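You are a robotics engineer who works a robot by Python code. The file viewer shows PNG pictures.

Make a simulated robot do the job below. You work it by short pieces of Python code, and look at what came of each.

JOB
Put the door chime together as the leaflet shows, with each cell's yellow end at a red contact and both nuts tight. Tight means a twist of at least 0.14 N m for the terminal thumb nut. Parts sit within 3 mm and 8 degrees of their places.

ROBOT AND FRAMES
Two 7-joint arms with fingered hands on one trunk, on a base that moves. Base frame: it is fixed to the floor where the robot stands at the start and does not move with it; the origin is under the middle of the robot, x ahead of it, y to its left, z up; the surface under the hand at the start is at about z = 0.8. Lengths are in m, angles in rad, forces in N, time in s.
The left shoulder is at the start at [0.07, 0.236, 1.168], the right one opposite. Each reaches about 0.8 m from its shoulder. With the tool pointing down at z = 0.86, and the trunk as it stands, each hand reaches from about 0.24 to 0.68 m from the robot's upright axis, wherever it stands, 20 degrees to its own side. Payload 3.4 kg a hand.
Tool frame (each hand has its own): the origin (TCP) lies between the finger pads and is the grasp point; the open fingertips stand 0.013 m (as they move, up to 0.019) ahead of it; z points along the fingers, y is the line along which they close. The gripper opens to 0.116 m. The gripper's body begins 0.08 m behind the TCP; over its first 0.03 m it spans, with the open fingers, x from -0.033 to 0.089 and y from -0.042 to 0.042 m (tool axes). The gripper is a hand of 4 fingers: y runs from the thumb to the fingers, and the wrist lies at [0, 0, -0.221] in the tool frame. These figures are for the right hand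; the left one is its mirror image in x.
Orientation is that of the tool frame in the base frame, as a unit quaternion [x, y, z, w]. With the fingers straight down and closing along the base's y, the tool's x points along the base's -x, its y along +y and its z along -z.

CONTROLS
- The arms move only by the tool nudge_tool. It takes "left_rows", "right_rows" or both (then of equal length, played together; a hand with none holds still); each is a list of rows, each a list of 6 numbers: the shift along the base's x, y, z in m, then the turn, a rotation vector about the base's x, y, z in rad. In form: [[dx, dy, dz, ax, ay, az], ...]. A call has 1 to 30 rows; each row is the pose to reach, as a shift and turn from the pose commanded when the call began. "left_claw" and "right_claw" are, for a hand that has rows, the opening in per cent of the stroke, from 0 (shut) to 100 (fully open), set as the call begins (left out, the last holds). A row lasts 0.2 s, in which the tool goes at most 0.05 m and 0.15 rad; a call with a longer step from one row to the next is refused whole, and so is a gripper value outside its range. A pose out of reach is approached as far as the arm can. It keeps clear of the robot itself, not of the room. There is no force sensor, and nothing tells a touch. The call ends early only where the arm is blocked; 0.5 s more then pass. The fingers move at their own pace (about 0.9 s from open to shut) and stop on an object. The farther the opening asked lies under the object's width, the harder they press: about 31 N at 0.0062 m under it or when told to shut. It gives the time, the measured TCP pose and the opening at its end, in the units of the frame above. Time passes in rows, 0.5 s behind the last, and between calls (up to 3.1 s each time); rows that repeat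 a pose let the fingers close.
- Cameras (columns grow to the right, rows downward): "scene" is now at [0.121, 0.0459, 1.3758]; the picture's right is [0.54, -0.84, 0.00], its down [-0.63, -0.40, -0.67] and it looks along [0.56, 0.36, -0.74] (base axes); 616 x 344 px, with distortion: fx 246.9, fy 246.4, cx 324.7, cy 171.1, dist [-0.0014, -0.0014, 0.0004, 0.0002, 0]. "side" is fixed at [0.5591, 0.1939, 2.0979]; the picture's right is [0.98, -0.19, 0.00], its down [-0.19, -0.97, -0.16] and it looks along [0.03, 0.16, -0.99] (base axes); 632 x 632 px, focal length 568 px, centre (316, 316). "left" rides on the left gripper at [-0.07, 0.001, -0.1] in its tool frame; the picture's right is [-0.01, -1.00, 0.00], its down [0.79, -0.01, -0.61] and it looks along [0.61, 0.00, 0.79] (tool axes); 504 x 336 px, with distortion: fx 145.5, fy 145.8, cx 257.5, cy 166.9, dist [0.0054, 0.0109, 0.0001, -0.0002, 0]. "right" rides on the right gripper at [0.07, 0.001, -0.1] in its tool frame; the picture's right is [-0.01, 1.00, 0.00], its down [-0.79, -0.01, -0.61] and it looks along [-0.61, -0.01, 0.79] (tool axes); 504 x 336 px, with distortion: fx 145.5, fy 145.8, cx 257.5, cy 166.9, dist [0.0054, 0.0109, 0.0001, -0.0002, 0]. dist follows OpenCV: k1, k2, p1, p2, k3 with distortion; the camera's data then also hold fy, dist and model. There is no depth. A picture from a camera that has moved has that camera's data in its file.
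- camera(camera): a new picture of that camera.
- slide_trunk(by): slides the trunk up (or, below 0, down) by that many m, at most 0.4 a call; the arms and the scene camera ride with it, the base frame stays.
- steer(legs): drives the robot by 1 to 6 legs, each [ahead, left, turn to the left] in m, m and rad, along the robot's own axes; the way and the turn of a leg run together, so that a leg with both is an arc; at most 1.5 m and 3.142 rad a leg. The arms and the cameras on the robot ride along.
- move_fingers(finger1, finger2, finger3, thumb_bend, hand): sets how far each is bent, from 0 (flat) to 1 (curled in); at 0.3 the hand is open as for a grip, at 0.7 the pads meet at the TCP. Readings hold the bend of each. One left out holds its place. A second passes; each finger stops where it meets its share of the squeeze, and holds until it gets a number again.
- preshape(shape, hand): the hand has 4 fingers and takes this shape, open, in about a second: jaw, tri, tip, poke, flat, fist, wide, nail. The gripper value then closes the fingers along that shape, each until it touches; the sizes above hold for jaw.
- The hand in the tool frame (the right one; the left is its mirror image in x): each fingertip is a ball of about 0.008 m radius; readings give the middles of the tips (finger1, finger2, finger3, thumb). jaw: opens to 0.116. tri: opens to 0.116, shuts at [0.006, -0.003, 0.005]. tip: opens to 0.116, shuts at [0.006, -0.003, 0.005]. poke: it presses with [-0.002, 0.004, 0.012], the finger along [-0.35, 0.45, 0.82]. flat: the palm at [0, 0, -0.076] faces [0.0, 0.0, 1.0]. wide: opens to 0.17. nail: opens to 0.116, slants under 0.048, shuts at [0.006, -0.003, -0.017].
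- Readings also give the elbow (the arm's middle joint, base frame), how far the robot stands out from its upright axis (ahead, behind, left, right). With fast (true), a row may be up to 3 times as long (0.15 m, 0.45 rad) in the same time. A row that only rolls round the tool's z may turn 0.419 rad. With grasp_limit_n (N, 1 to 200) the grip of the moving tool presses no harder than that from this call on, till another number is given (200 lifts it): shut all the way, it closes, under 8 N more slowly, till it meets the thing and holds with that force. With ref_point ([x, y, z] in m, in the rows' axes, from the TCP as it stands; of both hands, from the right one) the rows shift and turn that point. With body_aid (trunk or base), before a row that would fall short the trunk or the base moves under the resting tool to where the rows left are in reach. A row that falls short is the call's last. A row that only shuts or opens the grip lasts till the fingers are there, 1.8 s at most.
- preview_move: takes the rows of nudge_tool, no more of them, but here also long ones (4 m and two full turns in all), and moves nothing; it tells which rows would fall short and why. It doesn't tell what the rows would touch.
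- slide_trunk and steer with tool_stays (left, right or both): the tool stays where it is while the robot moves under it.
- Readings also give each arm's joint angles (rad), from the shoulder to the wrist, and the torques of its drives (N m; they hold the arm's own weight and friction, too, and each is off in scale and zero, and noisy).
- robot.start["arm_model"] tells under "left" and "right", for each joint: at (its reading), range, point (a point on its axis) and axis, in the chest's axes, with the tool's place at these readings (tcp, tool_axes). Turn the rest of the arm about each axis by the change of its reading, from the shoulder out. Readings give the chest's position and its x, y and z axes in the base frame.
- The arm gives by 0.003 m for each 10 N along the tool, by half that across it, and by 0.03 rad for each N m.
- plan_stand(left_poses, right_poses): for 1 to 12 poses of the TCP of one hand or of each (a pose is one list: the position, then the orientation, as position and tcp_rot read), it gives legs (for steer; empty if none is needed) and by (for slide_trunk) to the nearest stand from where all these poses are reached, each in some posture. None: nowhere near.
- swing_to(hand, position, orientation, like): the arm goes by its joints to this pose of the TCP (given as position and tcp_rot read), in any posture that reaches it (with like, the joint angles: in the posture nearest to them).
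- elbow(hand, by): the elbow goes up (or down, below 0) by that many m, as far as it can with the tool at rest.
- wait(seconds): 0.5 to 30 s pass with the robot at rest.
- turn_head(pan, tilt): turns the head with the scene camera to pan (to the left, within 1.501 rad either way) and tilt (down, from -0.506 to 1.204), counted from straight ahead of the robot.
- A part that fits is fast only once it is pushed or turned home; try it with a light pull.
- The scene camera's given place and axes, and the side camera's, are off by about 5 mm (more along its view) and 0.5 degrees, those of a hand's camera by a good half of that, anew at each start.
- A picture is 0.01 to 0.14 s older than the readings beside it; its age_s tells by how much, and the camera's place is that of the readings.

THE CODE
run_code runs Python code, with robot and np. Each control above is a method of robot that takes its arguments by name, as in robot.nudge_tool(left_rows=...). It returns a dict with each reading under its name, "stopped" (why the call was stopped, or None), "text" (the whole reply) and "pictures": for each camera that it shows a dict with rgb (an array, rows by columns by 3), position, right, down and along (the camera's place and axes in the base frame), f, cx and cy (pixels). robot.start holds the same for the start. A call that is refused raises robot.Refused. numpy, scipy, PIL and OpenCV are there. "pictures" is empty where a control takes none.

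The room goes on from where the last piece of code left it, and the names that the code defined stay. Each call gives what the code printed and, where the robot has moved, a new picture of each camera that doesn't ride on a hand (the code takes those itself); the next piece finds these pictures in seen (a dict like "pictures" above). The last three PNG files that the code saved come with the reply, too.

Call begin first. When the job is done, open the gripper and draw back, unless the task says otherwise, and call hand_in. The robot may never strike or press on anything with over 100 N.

Request:
begin()

```text
The code runs in /workdir/runs/start0.
time_s: 0.0
left_position: [0.3054, 0.4652, 1.0956]
left_tcp_rot: [-0.001, 1.0, 0.0, 0.0]
left_width: 0.1161
left_shape: jaw
left_bend: [0.3, 0.3, 0.3, 0.3]
left_fingertips: [[-0.019, 0.0657, 0.0049], [0.0185, 0.0659, 0.0051], [0.0187, -0.0657, 0.0052], [-0.0195, -0.066, 0.0055]]
left_joint angles: [0.597, 2.264, -0.494, 2.014, -0.977, 1.518, -1.513]
left_joint torques: [2.36, 7.72, 4.52, -3.02, 0.01, -0.04, 0.03]
left_elbow: [-0.0026, 0.4558, 1.3188]
right_position: [0.3458, 0.0478, 1.1137]
right_tcp_rot: [0.0, 1.0, 0.0, -0.001]
right_width: 0.1159
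right_shape: jaw
right_bend: [0.3, 0.3, 0.3, 0.3]
right_fingertips: [[0.0184, 0.0661, 0.0055], [-0.0187, 0.0664, 0.0052], [-0.0201, -0.0659, 0.0053], [0.0181, -0.0658, 0.0047]]
right_joint angles: [1.648, 0.066, -1.121, 1.689, 1.712, -2.011, 0.103]
right_joint torques: [11.12, 0.59, 6.51, -0.14, 0.0, -0.03, -0.1]
right_elbow: [0.3405, -0.227, 1.2018]
trunk travel left (down, up): [-0.675, 0.265]
robot x, y, heading: [0.0012, 0.0004, -0.001]
stands out: [0.413, 0.263, 0.54, 0.3]
chest position: [0.0022, 0.0014, 1.1682]
chest axes: [[1.0, 0.0, -0.0018], [0.0, 1.0, -0.0017], [0.0018, 0.0017, 1.0]]
head pan, tilt: [0.567, 0.836]
at 0 s; pictures: scene, side
```

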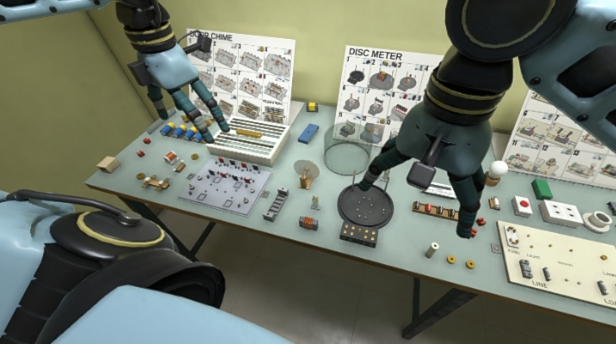

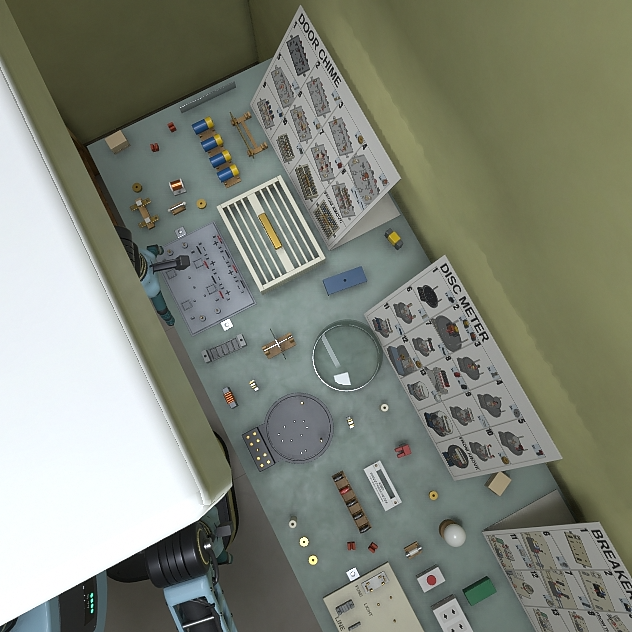

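```python
import numpy as np, cv2, os, json
from PIL import Image
print(robot.start.keys())
print(json.dumps(robot.start['arm_model'],default=lambda o:o.tolist() if hasattr(o,'tolist') else str(o)))
def save(img,name,scale=1):
    im=Image.fromarray(np.ascontiguousarray(img))
    if scale!=1: im=im.resize((int(im.width*scale),int(im.height*scale)),Image.LANCZOS)
    im.save(name)
r=robot.camera(camera='left')
print(r['text'])
p=r['pictures']['left']
print({k:v for k,v in p.items() if k!='rgb'})
save(p['rgb'],'l.png',3)
s=robot.start['pictures']['side']
save(s['rgb'][0:350,70:420],'s.png',4)
s=robot.start['pictures']['scene']
save(s['rgb'][0:250,70:420],'sc.png',4)
```

```text
dict_keys(['stopped', 'text', 'time_s', 'left_position', 'left_tcp_rot', 'left_width', 'left_shape', 'left_bend', 'left_fingertips', 'left_joint angles', 'left_joint torques', 'left_elbow', 'right_position', 'right_tcp_rot', 'right_width', 'right_shape', 'right_bend', 'right_fingertips', 'right_joint angles', 'right_joint torques', 'right_elbow', 'trunk travel left (down, up)', 'robot x, y, heading', 'stands out', 'chest position', 'chest axes', 'head pan, tilt', 'pictures', 'arm_model'])
{"left": {"at": [0.59655, 2.26369, -0.49306, 2.01359, -0.97738, 1.51826, -1.5132], "range": [[-1.15192, 2.96706], [-0.40143, 2.56563], [-2.56563, 2.56563], [0.03491, 2.51327], [-2.86234, 2.86234], [-2.00713, 2.00713], [-3.00197, 3.00197]], "point": [[0.0679, 0.1672, 0.0005], [0.0679, 0.2341, 0.0006], [0.0384, 0.2972, 0.044], [-0.0038, 0.453, 0.1509], [0.0952, 0.4711, 0.1622], [0.301, 0.4595, 0.1519], [0.3012, 0.4597, 0.0969]], "axis": [[0.0, -1.0, -0.0017], [0.8263, -0.0009, 0.5633], [0.3598, -0.7685, -0.5291], [-0.0094, 0.5641, -0.8257], [-0.9972, 0.0564, 0.0498], [0.0566, 0.9984, 0.0041], [-0.003, -0.0039, 1.0]],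 "slides": [false, false, false, false, false, false, false], "tcp": [0.3017, 0.4603, -0.0695], "tool_axes": [[-1.0, -0.0009, -0.003], [-0.0009, 1.0, 0.0039], [0.003, 0.0039, -1.0]]}, "right": {"at": [1.64829, 0.06597, -1.12068, 1.69018, 1.71287, -2.01044, 0.10263], "range": [[-1.15192, 2.96706], [-0.40143, 2.56563], [-2.56563, 2.56563], [0.03491, 2.51327], [-2.86234, 2.86234], [-2.00713, 2.00713], [-3.00197, 3.00197]], "point": [[0.0679, -0.1712, -0.0001], [0.0679, -0.2381, -0.0002], [0.1495, -0.2435, 0.0063], [0.3406, -0.2304, 0.034], [0.3599, -0.1419, 0.0793], [0.3405, 0.0437, 0.1675], [0.3407, 0.0438, 0.1125]], "axis": [[0.0, -1.0, -0.0017], [0.0793, 0.0017, -0.9969], [0.9947, -0.0661, 0.079], [-0.1, -0.4357, 0.8945], [-0.0939, 0.8992, 0.4274], [0.9947, 0.1025, 0.0028], [0.0026, 0.0023, -1.0]], "slides": [false, false, false, false, false, false, false], "tcp": [0.3411, 0.0442, -0.0539], "tool_axes": [[-1.0, 0.0, -0.0026], [0.0, 1.0, 0.0023], [0.0026, 0.0023, -1.0]]}}
taken
{'position': array([0.3747, 0.4658, 1.1942]), 'right': array([ 0.01  , -1.    , -0.0018]), 'down': array([-0.7935, -0.009 ,  0.6086]), 'along': array([-0.6085, -0.0048, -0.7935]), 'f': 145.5, 'cx': 257.5, 'cy': 166.9, 'fy': 145.8, 'dist': array([ 0.0054,  0.0109,  0.0001, -0.0002,  0.    ]), 'model': 'radial', 'age_s': 0.038}
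at 0 s; pictures: l.png, s.png, sc.png
```

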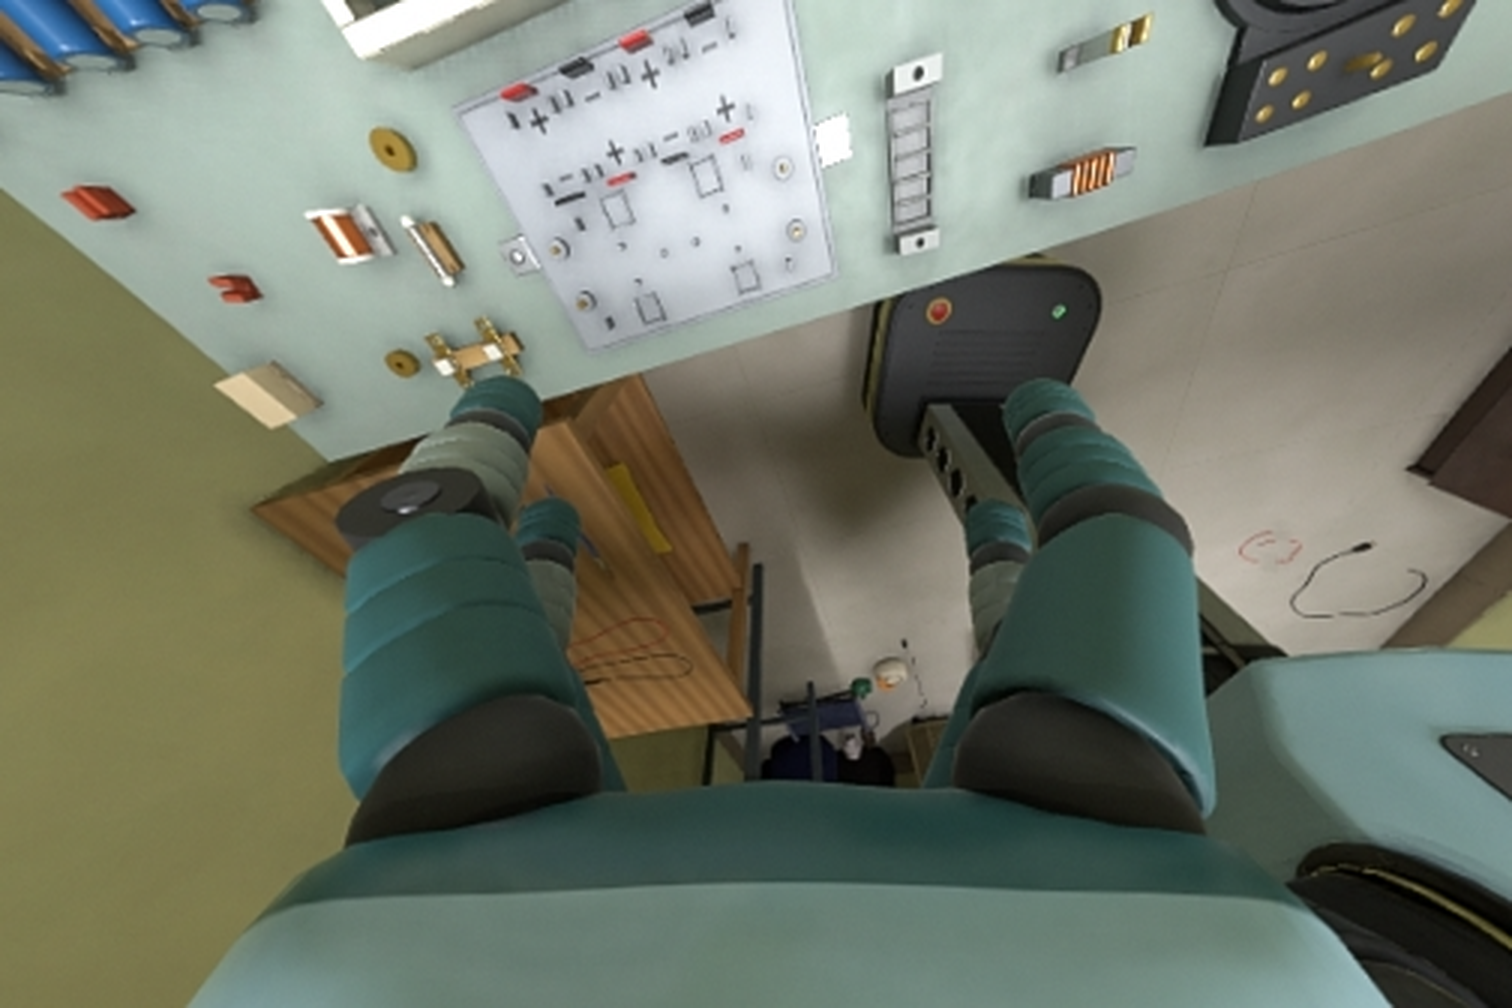

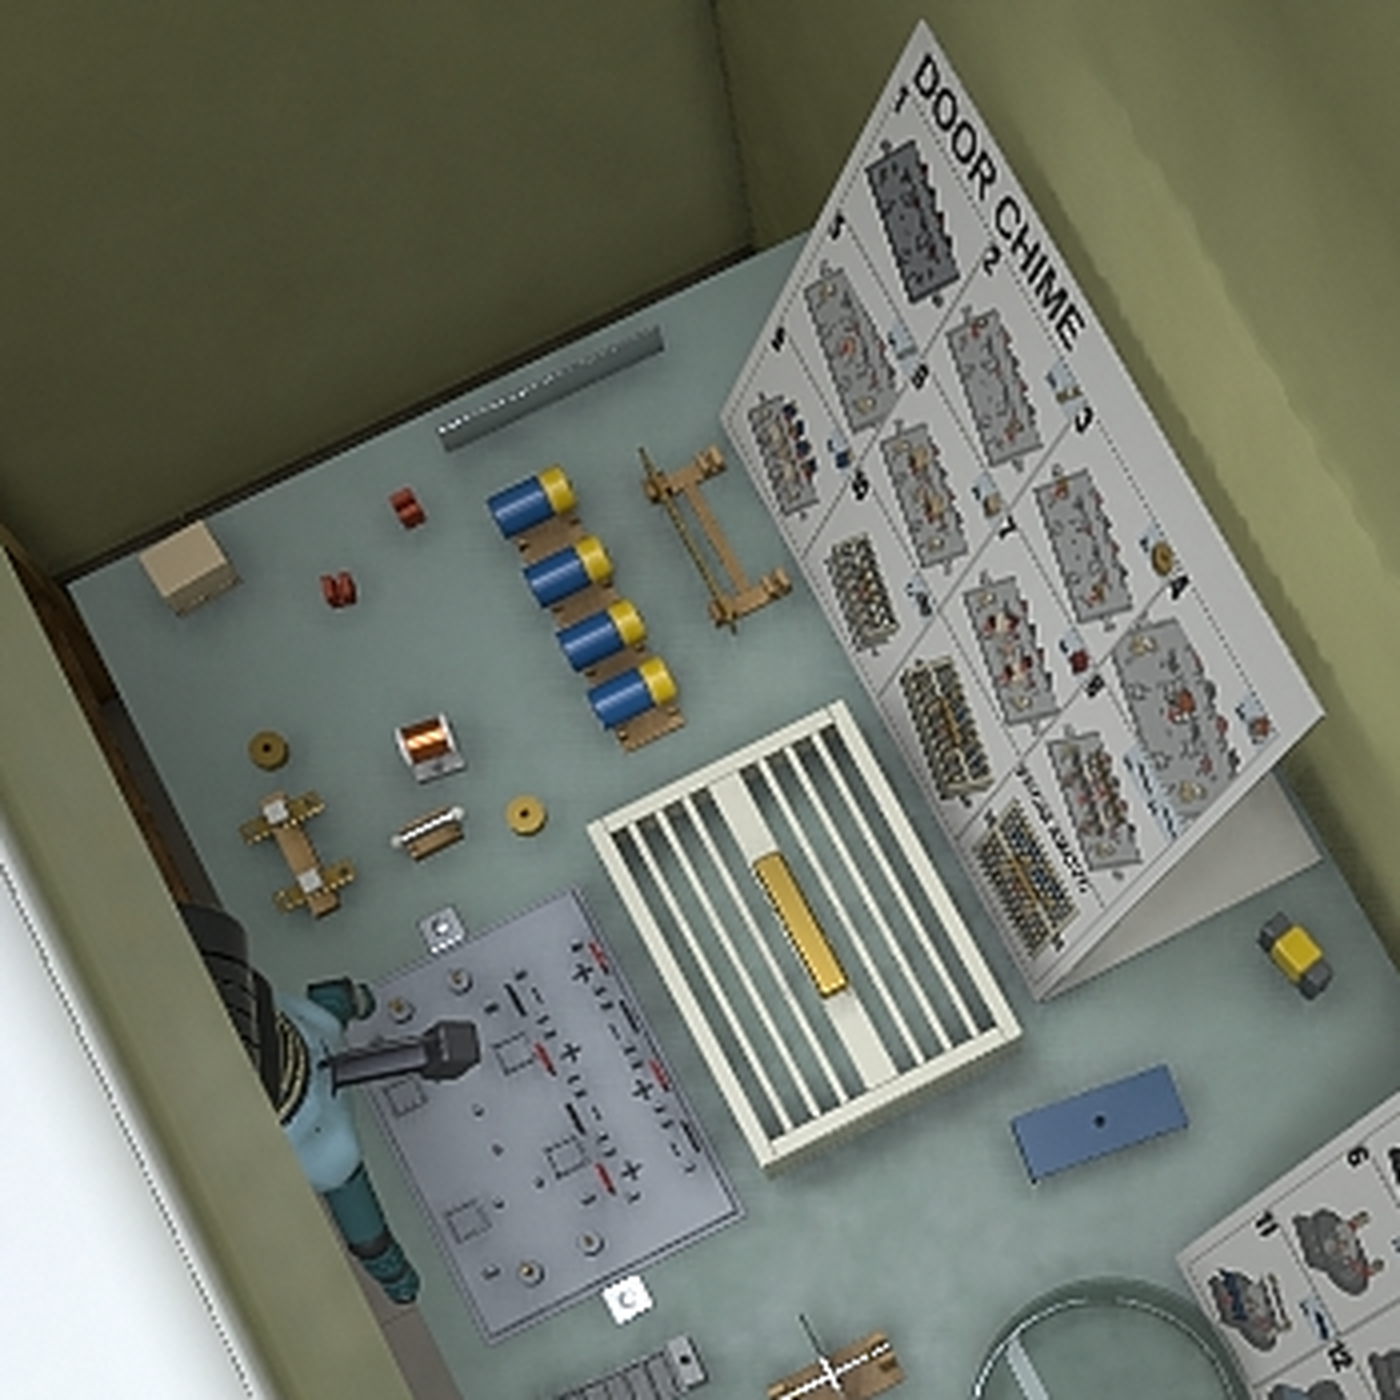

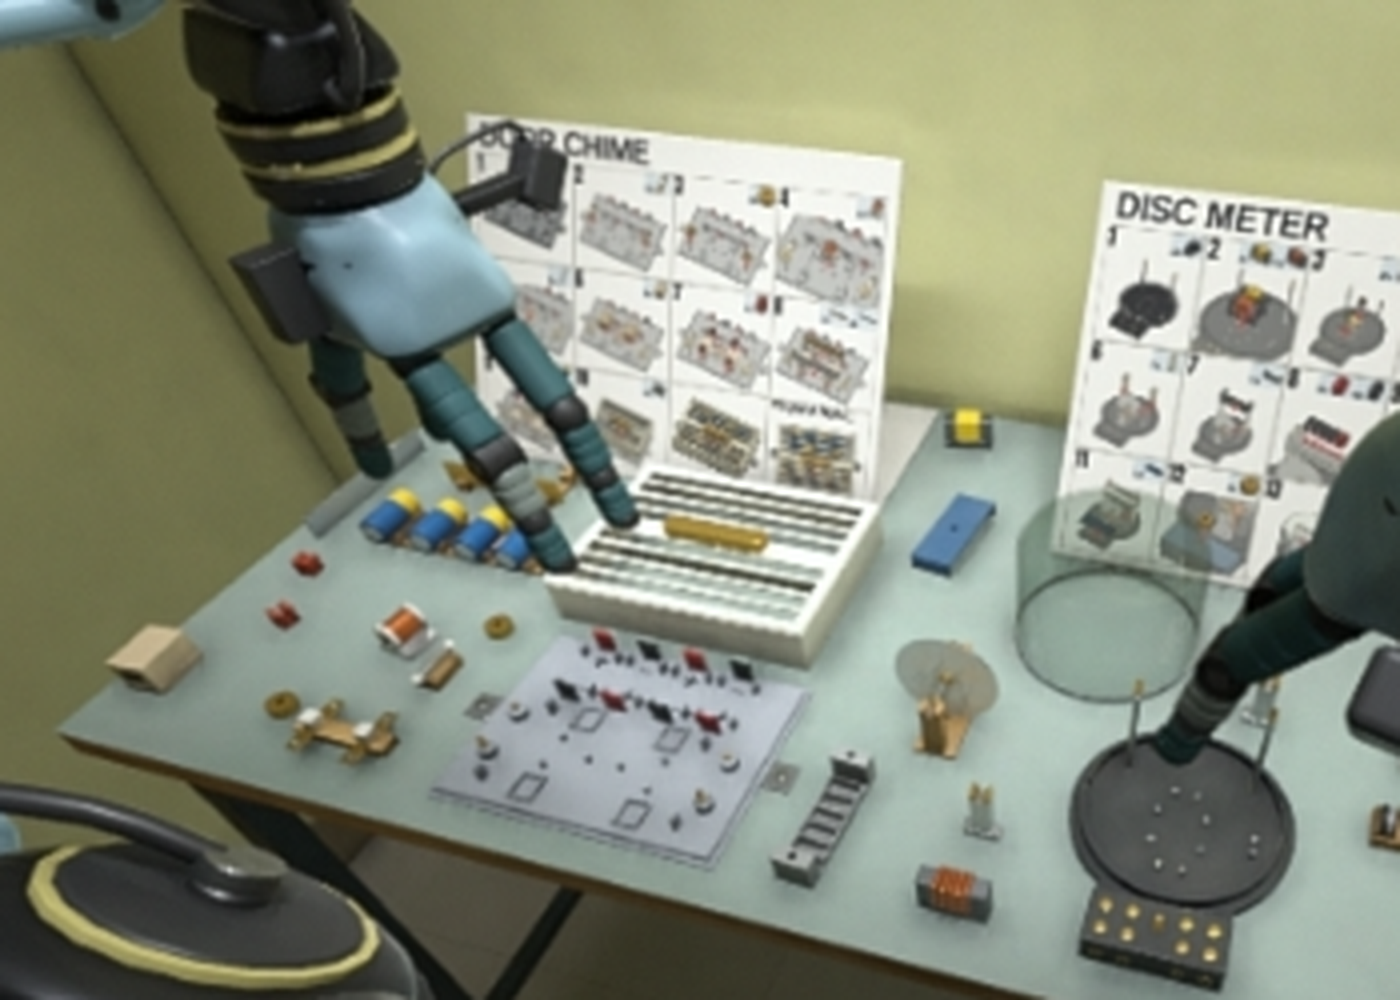

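```python
from scipy.spatial.transform import Rotation as Rot
np.set_printoptions(precision=4,suppress=True,linewidth=150)
def Kd(p):
    K=np.array([[p['f'],0,p['cx']],[0,p.get('fy',p['f']),p['cy']],[0,0,1.]])
    d=np.array(p.get('dist',np.zeros(5)),float)
    return K,d
def camR(p):
    R=np.stack([p['right'],p['down'],p['along']],1).astype(float)
    u,s,vt=np.linalg.svd(R); return u@vt
def ray(p,uv):
    K,d=Kd(p)
    n=cv2.undistortPointsIter(np.array(uv,float).reshape(-1,1,2),K,d,None,None,(3,50,1e-9)).reshape(-1,2)
    v=np.c_[n,np.ones(len(n))]@camR(p).T
    return v/np.linalg.norm(v,axis=1,keepdims=True)
def onz(p,uv,z):
    v=ray(p,uv); o=np.array(p['position'])
    t=(z-o[2])/v[:,2]
    return (o+v*t[:,None]).squeeze()
def proj(p,P):
    K,d=Kd(p)
    P=np.array(P,float).reshape(-1,3)
    c=(P-np.array(p['position']))@camR(p)
    z=np.where(c[:,2]>1e-4,c[:,2],1e-4)
    x=c[:,0]/z;y=c[:,1]/z;r2=x*x+y*y
    k=1+d[0]*r2+d[1]*r2*r2+d[4]*r2**3
    xd=x*k+2*d[2]*x*y+d[3]*(r2+2*x*x); yd=y*k+d[2]*(r2+2*y*y)+2*d[3]*x*y
    uv=np.c_[K[0,0]*xd+K[0,2],K[1,1]*yd+K[1,2]]
    uv[(c[:,2]<1e-3)|(r2>9)]=-1000
    return uv
def tri(obs):
    A=np.zeros((3,3));b=np.zeros(3)
    for p,uv in obs:
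        v=ray(p,uv)[0];o=np.array(p['position'])
        M=np.eye(3)-np.outer(v,v);A+=M;b+=M@o
    X=np.linalg.solve(A,b)
    return X,[ (proj(p,X)[0]-np.array(uv)).round(1).tolist() for p,uv in obs]
S=robot.start['pictures']['side']; C=robot.start['pictures']['scene']; L0=p
def sp(x,y): return (70+(x+.5)/4-.5,(y+.5)/4-.5)
def lp(x,y): return ((x+.5)/3-.5,(y+.5)/3-.5)
print('nutA',tri([(S,sp(525,815)),(C,sp(499,625)),(L0,lp(392,149))]))
print('nutB',tri([(S,sp(267,748)),(C,sp(282,703)),(L0,lp(400,363))]))
print('tableCorner',tri([(S,sp(65,585)),(C,sp(60,733)),(L0,lp(330,460))]))
print('plate near right',tri([(S,sp(492,1338)),(C,sp(712,862)),(L0,lp(835,275))]))
print('plate far left',tri([(S,sp(576,888)),(C,sp(560,636)),(L0,lp(455,108))]))
print('plate far right',tri([(S,sp(745,1213)),(C,sp(810,688))]))
print('plate near left',tri([(C,sp(432,792)),(L0,lp(590,350))]))
print('leaf TL',tri([(S,sp(922,18)),(C,sp(467,113))]))
print('leaf TR',tri([(S,sp(1324,714)),(C,sp(902,159))]))
print('leaf BL',onz(S,sp(720,415),0.8),'BR',onz(S,sp(1035,995),0.8))
print('table back corner',onz(S,(260,60),0.8), 'front edge',onz(S,(300,600),0.8))
```

```text
nutA (array([0.3783, 0.7178, 0.8088]), [[-1.1, -1.4], [-0.5, -0.5], [3.1, -1.0]])
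nutB (array([0.2342, 0.786 , 0.8113]), [[-1.1, -1.1], [-0.8, -1.0], [2.7, -1.0]])
tableCorner (array([0.1276, 0.9146, 0.8023]), [[-0.3, -0.6], [-1.7, -1.3], [2.8, -1.1]])
plate near right (array([0.3085, 0.4129, 0.7993]), [[-1.3, -1.1], [-0.3, 0.6], [1.3, -1.8]])
plate far left (array([0.4  , 0.671, 0.802]), [[-1.1, -1.8], [-0.1, -0.3], [2.9, -0.7]])
plate far right (array([0.4654, 0.4557, 0.8041]), [[-0.8, -0.7], [0.8, 0.1]])
plate near left (array([0.2435, 0.6283, 0.7982]), [[-1.2, -0.1], [0.7, -0.9]])
leaf TL (array([0.6787, 0.9928, 1.0601]), [[-0.2, -0.1], [0.1, 0.0]])
leaf TR (array([0.7995, 0.5915, 1.0617]), [[-0.7, -0.7], [0.6, 0.1]])
leaf BL [0.5372 0.9493 0.8   ] BR [0.6571 0.5511 0.8   ]
table back corner [0.5824 1.0593 0.8   ] front edge [ 0.4487 -0.2011  0.8   ]
at 0 s; pictures: none, as the robot has not moved
```

```python
ims=[]
for pan,tilt in [(1.4,0.9),(1.4,0.1),(0.0,1.2),(-1.0,0.9)]:
    r=robot.turn_head(pan=pan,tilt=tilt)
    pp=robot.camera(camera='scene')['pictures']['scene']
    ims.append(pp)
save(np.vstack([np.hstack([ims[0]['rgb'],ims[1]['rgb']]),np.hstack([ims[2]['rgb'],ims[3]['rgb']])]),'a.png',1.5)
print(r['text'])
pr=robot.camera(camera='right')['pictures']['right']
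save(pr['rgb'],'r.png',2)
```

```text
time_s: 6.7
left_position: [0.3049, 0.4653, 1.0957]
left_tcp_rot: [-0.001, 1.0, 0.0, 0.0]
left_width: 0.1161
left_shape: jaw
left_bend: [0.3, 0.3, 0.3, 0.3]
left_fingertips: [[-0.019, 0.0657, 0.0049], [0.0185, 0.0659, 0.0051], [0.0187, -0.0657, 0.0052], [-0.0195, -0.066, 0.0055]]
left_joint angles: [0.597, 2.264, -0.494, 2.012, -0.976, 1.52, -1.515]
left_joint torques: [2.34, 7.88, 4.63, -2.98, 0.04, -0.06, 0.04]
left_elbow: [0.0004, 0.4554, 1.3167]
right_position: [0.3452, 0.049, 1.1127]
right_tcp_rot: [0.0, 1.0, 0.0, -0.001]
right_width: 0.1159
right_shape: jaw
right_bend: [0.3, 0.3, 0.3, 0.3]
right_fingertips: [[0.0184, 0.0661, 0.0055], [-0.0187, 0.0664, 0.0052], [-0.0201, -0.0659, 0.0053], [0.0181, -0.0658, 0.0047]]
right_joint angles: [1.649, 0.065, -1.121, 1.686, 1.712, -2.011, 0.101]
right_joint torques: [10.9, 1.05, 6.57, -0.26, -0.02, -0.01, -0.06]
right_elbow: [0.3405, -0.227, 1.2018]
trunk travel left (down, up): [-0.675, 0.265]
robot x, y, heading: [0.0012, 0.0004, -0.001]
stands out: [0.413, 0.263, 0.54, 0.3]
chest position: [0.0022, 0.0013, 1.1682]
chest axes: [[1.0, 0.0, -0.0018], [0.0, 1.0, -0.0016], [0.0018, 0.0016, 1.0]]
head pan, tilt: [-1.0, 0.899]
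at 7 s; pictures: scene, side, a.png, r.png
```

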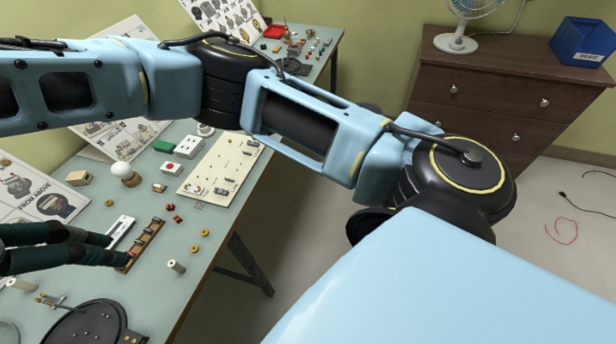

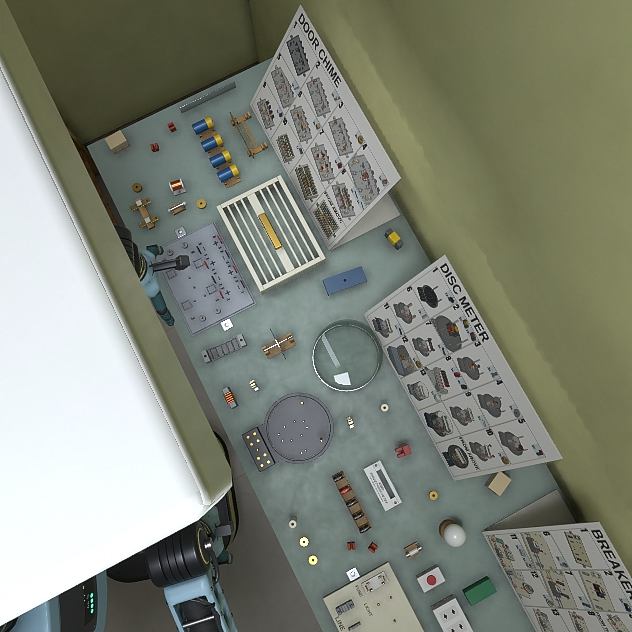

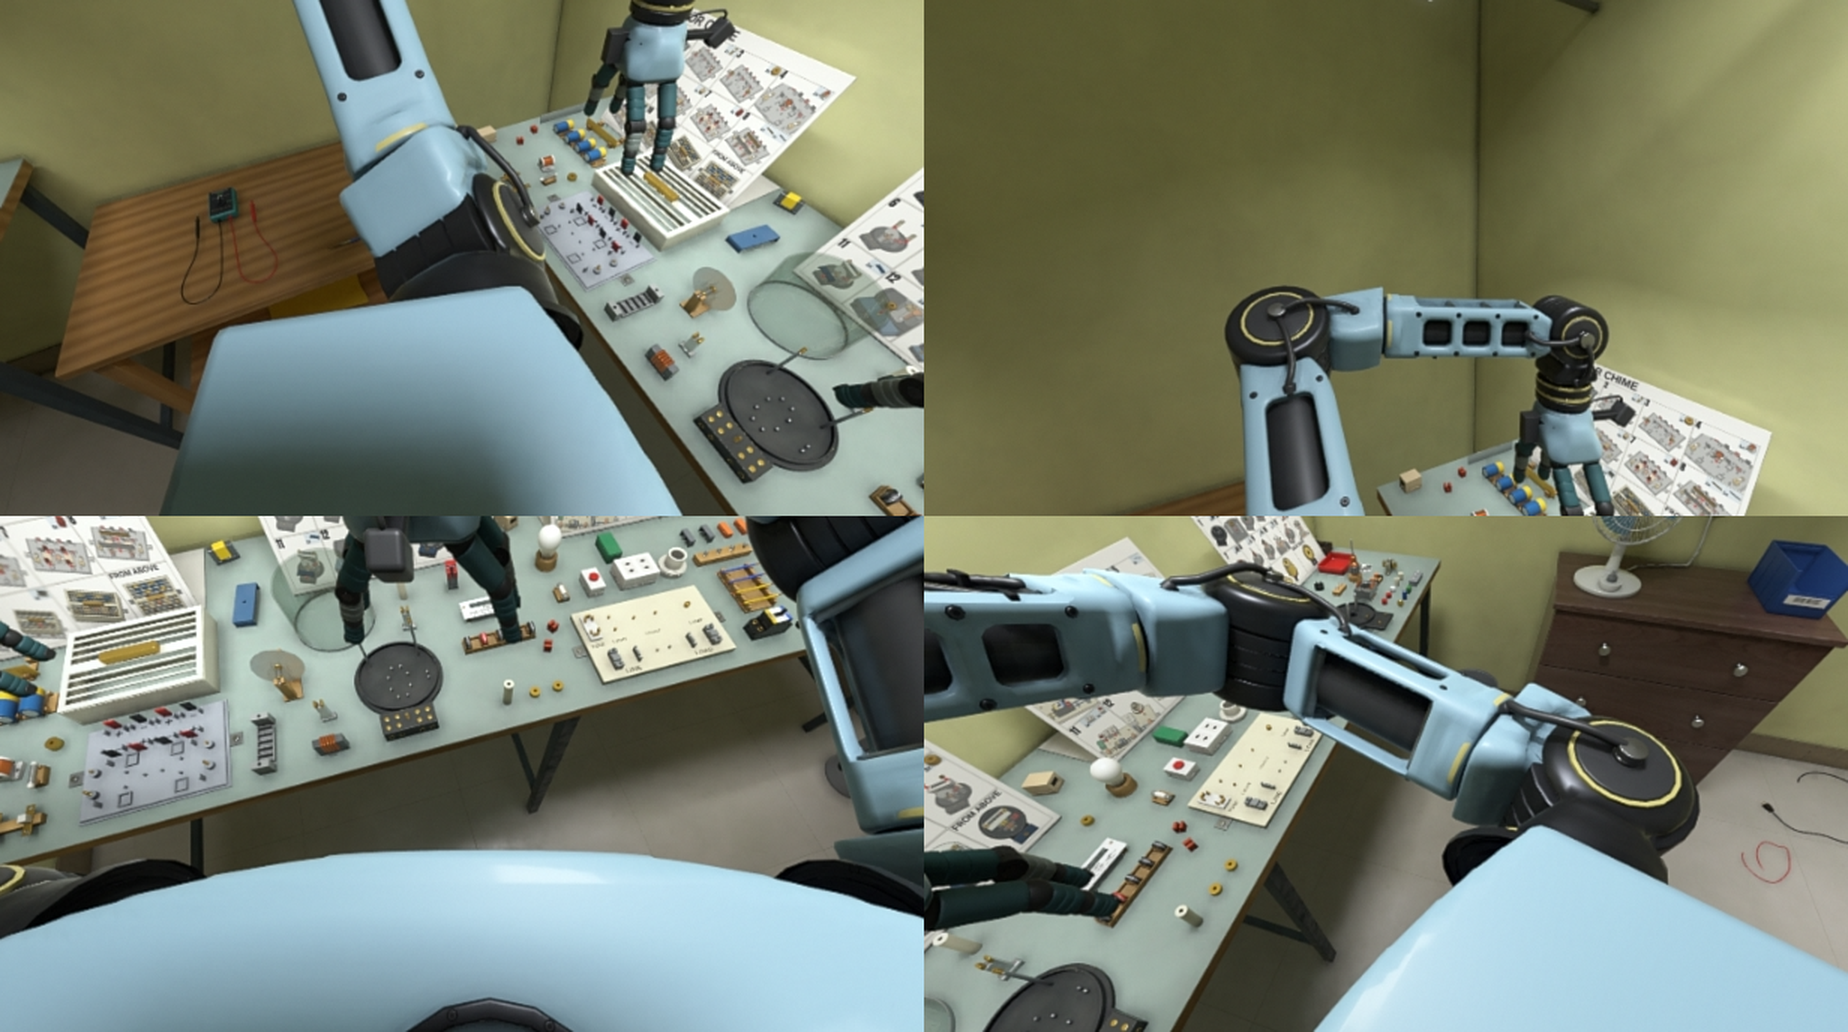

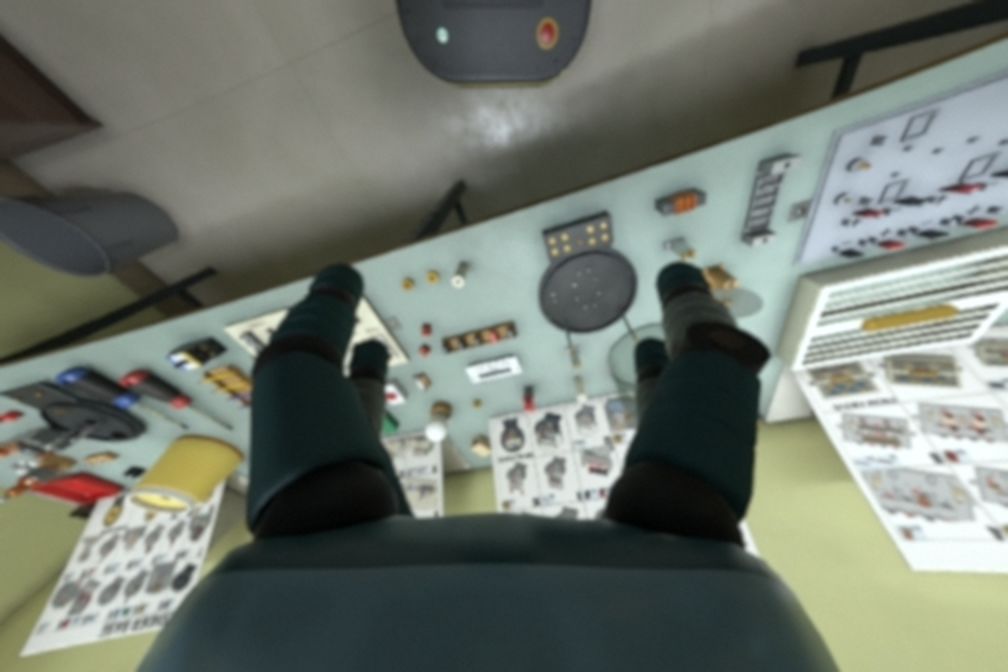

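```python
TH=np.radians(16.6)
def T2B(u,v,z): return np.array([u*np.cos(TH)-v*np.sin(TH),u*np.sin(TH)+v*np.cos(TH),z])
def B2T(P):
    P=np.array(P,float); 
    return np.stack([P[...,0]*np.cos(TH)+P[...,1]*np.sin(TH),-P[...,0]*np.sin(TH)+P[...,1]*np.cos(TH),P[...,2]],-1)
X,e=tri([(L0,lp(750,722)),(ims[0],(55/1.5,376/1.5))]);print(X,B2T(X),e)
for uv in [(565,418),(252,512),(640,375),(730,590)]:
    print(uv,B2T(onz(L0,lp(*uv),X[2])))
print(B2T(onz(ims[0],(97/1.5,207/1.5),X[2])))
for n,P in dict(corner=[0.1276,0.9146,.8],back=[0.5824,1.0593,.8],nr=[0.3085,0.4129,0.8],fl=[.4,.671,.8],fr=[.4654,.4557,.8],nl=[.2435,.6283,.8],TL=[0.6787,0.9928,1.06],TR=[.7995,.5915,1.06],BL=[.5372,.9493,.8],BR=[.6571,.5511,.8]).items(): print(n,B2T(P))
print('base', [B2T(onz(L0,lp(*uv),0.25)) for uv in [(870,330),(900,290),(1050,260),(1100,300),(890,455)]])
print('base r',[onz(pr,(x/2,y/2),0.25) for x,y in [(398,0),(430,75),(500,82),(560,72),(590,0)]])
print('leg', B2T(onz(pr,(800/2,58/2),0.0)),B2T(onz(pr,(462/2,183/2),0.0)))
```

```text
[-0.7663  0.51    0.6336] [-0.5886  0.7077  0.6336] [[0.8, -1.1], [-2.1, -2.6]]
(565, 418) [0.3026 0.7006 0.6336]
(252, 512) [0.2896 1.2703 0.6336]
(640, 375) [0.3305 0.5706 0.6336]
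(730, 590) [-0.1022  0.5977  0.6336]
[-0.5744  1.2412  0.6336]
corner [0.3836 0.84   0.8   ]
back [0.8608 0.8488 0.8   ]
nr [0.4136 0.3076 0.8   ]
fl [0.575  0.5288 0.8   ]
fr [0.5762 0.3037 0.8   ]
nl [0.4128 0.5325 0.8   ]
TL [0.934  0.7575 1.06  ]
TR [0.9352 0.3384 1.06  ]
BL [0.786  0.7563 0.8   ]
BR [0.7872 0.3404 0.8   ]
base [array([0.1754, 0.2219, 0.25  ]), array([0.2352, 0.1537, 0.25  ]), array([ 0.2077, -0.1243,  0.25  ]), array([ 0.1043, -0.226 ,  0.25  ]), array([-0.1418,  0.218 ,  0.25  ])]
base r [array([ 0.0874, -0.2062,  0.25  ]), array([ 0.2046, -0.1607,  0.25  ]), array([0.2181, 0.0112, 0.25  ]), array([0.2016, 0.1593, 0.25  ]), array([0.09  , 0.2144, 0.25  ])]
leg [0.4243 0.8097 0.    ] [ 0.4209 -0.285   0.    ]
at 7 s; pictures: none, as the robot has not moved
```

```python
r=robot.steer(legs=[[0,0,TH+0.001],[0.06,0.33,0]])
print(r['text'])
r=robot.turn_head(pan=0.35,tilt=0.8)
```

```text
time_s: 10.5
left_position: [0.1219, 0.8644, 1.0955]
left_tcp_rot: [-0.145, 0.989, -0.001, 0.0]
left_width: 0.1161
left_shape: jaw
left_bend: [0.3, 0.3, 0.3, 0.3]
left_fingertips: [[-0.019, 0.0657, 0.0049], [0.0185, 0.0659, 0.0051], [0.0187, -0.0657, 0.0052], [-0.0195, -0.066, 0.0055]]
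left_joint angles: [0.595, 2.262, -0.494, 2.011, -0.977, 1.52, -1.515]
left_joint torques: [2.54, 8.34, 4.93, -2.72, 0.17, -0.03, 0.09]
left_elbow: [-0.1725, 0.766, 1.3172]
right_position: [0.2788, 0.4783, 1.1125]
right_tcp_rot: [-0.145, 0.989, -0.002, -0.001]
right_width: 0.1159
right_shape: jaw
right_bend: [0.3, 0.3, 0.3, 0.3]
right_fingertips: [[0.0184, 0.0661, 0.0055], [-0.0187, 0.0664, 0.0052], [-0.0201, -0.0659, 0.0053], [0.0181, -0.0658, 0.0047]]
right_joint angles: [1.649, 0.065, -1.122, 1.688, 1.714, -2.011, 0.103]
right_joint torques: [10.71, 1.07, 6.51, 0.04, 0.03, -0.06, -0.09]
right_elbow: [0.3582, 0.2134, 1.2007]
trunk travel left (down, up): [-0.675, 0.265]
robot x, y, heading: [-0.0377, 0.3323, 0.291]
stands out: [0.413, 0.263, 0.541, 0.299]
chest position: [-0.0371, 0.3344, 1.1695]
chest axes: [[0.9578, 0.2873, -0.0019], [-0.2873, 0.9578, -0.0026], [0.0011, 0.0031, 1.0]]
head pan, tilt: [-1.0, 0.899]
at 12 s; pictures: scene, side
```

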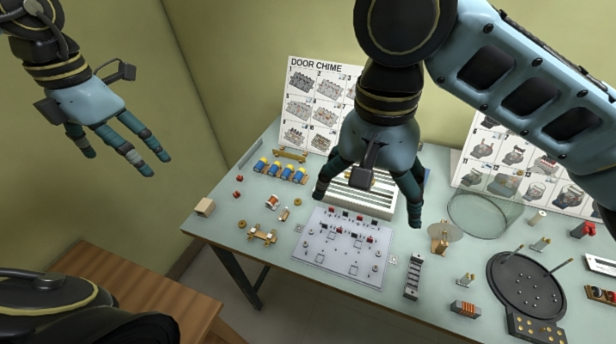

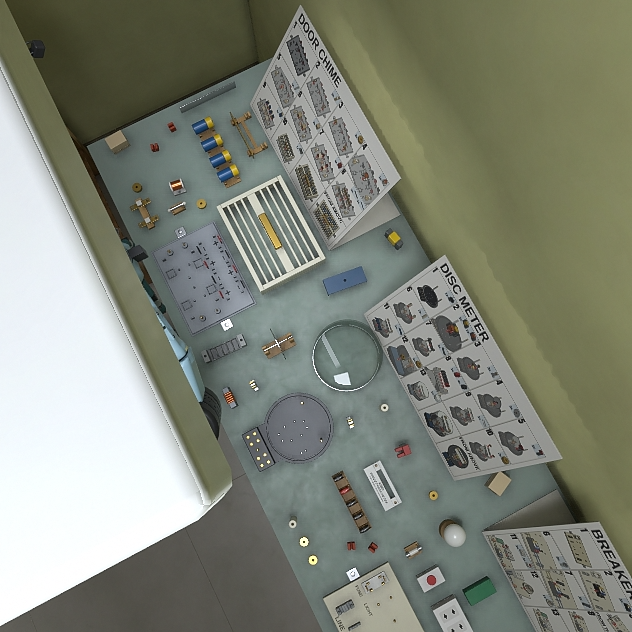

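```python
RT=Rot.from_euler('z',TH).as_matrix()   # table->base
ST={}
def upd(r):
    for k,v in r.items():
        if k not in('pictures','text'): ST[k]=v
    return r
upd(robot.wait(seconds=0.5))
def pose(h='left'):
    return RT.T@np.array(ST[h+'_position']), RT.T@Rot.from_quat(ST[h+'_tcp_rot']).as_matrix()
R0=np.diag([-1.,1,-1])
def Rz(d): return Rot.from_euler('z',d,degrees=True).as_matrix()
def Ry(d): return Rot.from_euler('y',d,degrees=True).as_matrix()
def Rx(d): return Rot.from_euler('x',d,degrees=True).as_matrix()
def mkrows(dp,rv,step=0.04,astep=0.12,nmin=1):
    n=max(nmin,int(np.ceil(np.linalg.norm(dp)/step-1e-9)),int(np.ceil(np.linalg.norm(rv)/astep-1e-9)))
    return [list(map(float,np.r_[RT@dp*(i+1)/n,RT@rv*(i+1)/n])) for i in range(n)]
def show(h='left'):
    P,R=pose(h)
    e=Rot.from_matrix(R@R0.T).as_euler('xyz',degrees=True)
    print(h,'P',P.round(4),'rpy',e.round(2),'w',ST[h+'_width'],'q',ST[h+'_joint angles'],'stop',ST['stopped'])
def rel(dp=(0,0,0),rv=(0,0,0),h='left',step=0.04,astep=0.12,claw=None,hold=0,**kw):
    dp=np.array(dp,float);rv=np.array(rv,float)
    n=max(1,int(np.ceil(np.linalg.norm(dp)/step-1e-9)),int(np.ceil(np.linalg.norm(rv)/astep-1e-9)))
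    k=int(np.ceil((n+hold)/30))
    for i in range(k):
        rows=mkrows(dp/k,rv/k,step,astep)
        if i==k-1: rows+= [rows[-1]]*hold
        a={h+'_rows':rows[:30]}
        if claw is not None: a[h+'_claw']=claw
        r=upd(robot.nudge_tool(**a,**kw))
        if r['stopped']: print('STOPPED',r['stopped']);break
    return r
def delta(P,R,h='left'):
    P0,Rc=pose(h)
    dp=np.zeros(3) if P is None else np.array(P,float)-P0
    rv=np.zeros(3) if R is None else Rot.from_matrix(R@Rc.T).as_rotvec()
    return dp,rv
def goto(P=None,R=None,h='left',fix=0,**kw):
    dp,rv=delta(P,R,h)
    r=rel(dp,rv,h,**kw)
    for i in range(fix):
        if r['stopped']:break
        dp,rv=delta(P,R,h)
        if np.linalg.norm(dp)<0.0004 and np.linalg.norm(rv)<0.004: break
        r=rel(dp,rv,h)
    return r
def prev(P=None,R=None,h='left'):
    dp,rv=delta(P,R,h)
    rows=mkrows(dp,rv,0.05,0.15)[:30]
    r=robot.preview_move(**{h+'_rows':rows}); print(r['text'])
PICS=[]
def cam(n='left'):
    p=dict(robot.camera(camera=n)['pictures'][n])
    for k in('position','right','down','along'): p[k]=RT.T@np.array(p[k])
    p['name']=n
    if n in('left','right'): p['tool']=pose(n); p['tips']=np.array(ST[n+'_fingertips'])
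    p['id']=len(PICS);PICS.append(p)
    return p
prev([0.38,0.0,1.12],R0,'right')
goto([0.38,0.0,1.12],R0,'right');show('right');show()
```

```text
every row is in reach
right fingertips at the last pose, as now bent (base frame): [[0.326, 0.165, 1.116], [0.363, 0.176, 1.116], [0.4, 0.049, 1.116], [0.364, 0.038, 1.115]]
right P [ 0.3801 -0.0005  1.1205] rpy [0.02 0.11 0.08] w 0.1159 q [2.136, 1.485, -1.541, 2.194, 1.986, -2.012, -0.768] stop None
left P [0.3637 0.7927 1.0967] rpy [0.02 0.11 0.31] w 0.1161 q [0.593, 2.257, -0.504, 2.016, -0.986, 1.506, -1.513] stop None
at 16 s; pictures: scene, side
```

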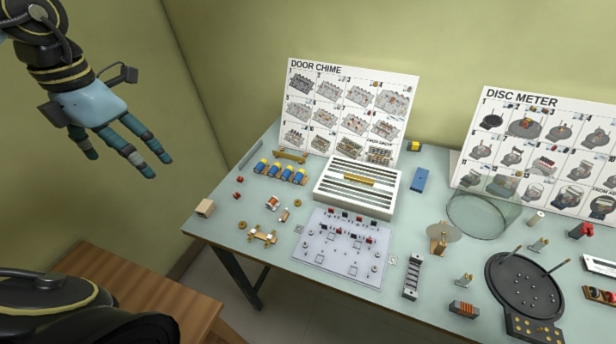

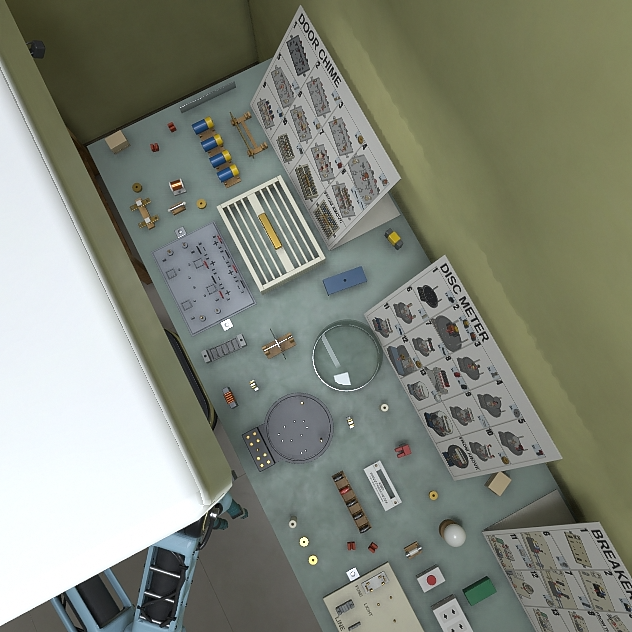

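```python
LB=np.array([0.7866,0.757,0.8]); LU=np.array([0.148,0,0.26]);LU/=np.linalg.norm(LU); LN=np.array([-LU[2],0,LU[0]])
def rect(p,O,ex,ey,w,h,res):
    xs=(np.arange(int(w*res))+.5)/res; ys=(np.arange(int(h*res))+.5)/res
    X,Y=np.meshgrid(xs,ys)
    P=np.array(O)+X[...,None]*np.array(ex)+Y[...,None]*np.array(ey)
    uv=proj(p,P.reshape(-1,3)).reshape(*X.shape,2).astype(np.float32)
    return cv2.remap(np.ascontiguousarray(p['rgb']),uv[...,0],uv[...,1],cv2.INTER_LANCZOS4)
def leaf(p,x0,s1,w,h,res=8000):
    return rect(p,LB+np.array([0,-x0,0])+LU*s1,[0,-1,0],-LU,w,h,res)
RL=Ry(-60)@R0
goto([0.5,0.7,1.08],Ry(-30)@R0);show()
Pt=LB+np.array([0,-0.105,0])+LU*0.18+LN*0.07
print(Pt);prev(Pt,RL)
goto(Pt,RL);show()
p=cam();save(p['rgb'],'l.png',3)
save(leaf(p,-0.01,0.31,0.24,0.2,6000),'a.png')
```

```text
left P [0.4996 0.6993 1.0785] rpy [  0.02 -29.87  -0.18] w 0.1161 q [0.387, 2.094, -0.26, 2.22, -1.344, 0.953, -1.033] stop None
[0.8148 0.652  0.9911]
every row is in reach
left fingertips at the last pose, as now bent (base frame): [[0.588, 0.925, 1.007], [0.57, 0.919, 0.974], [0.608, 0.793, 0.974], [0.626, 0.798, 1.006]]
left P [0.8119 0.6517 0.993 ] rpy [ -0.04 -60.02   0.02] w 0.1161 q [-1.157, 2.552, 0.559, 1.244, -2.501, 0.243, 0.166] stop None
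at 20 s; pictures: scene, side, l.png, a.png
```

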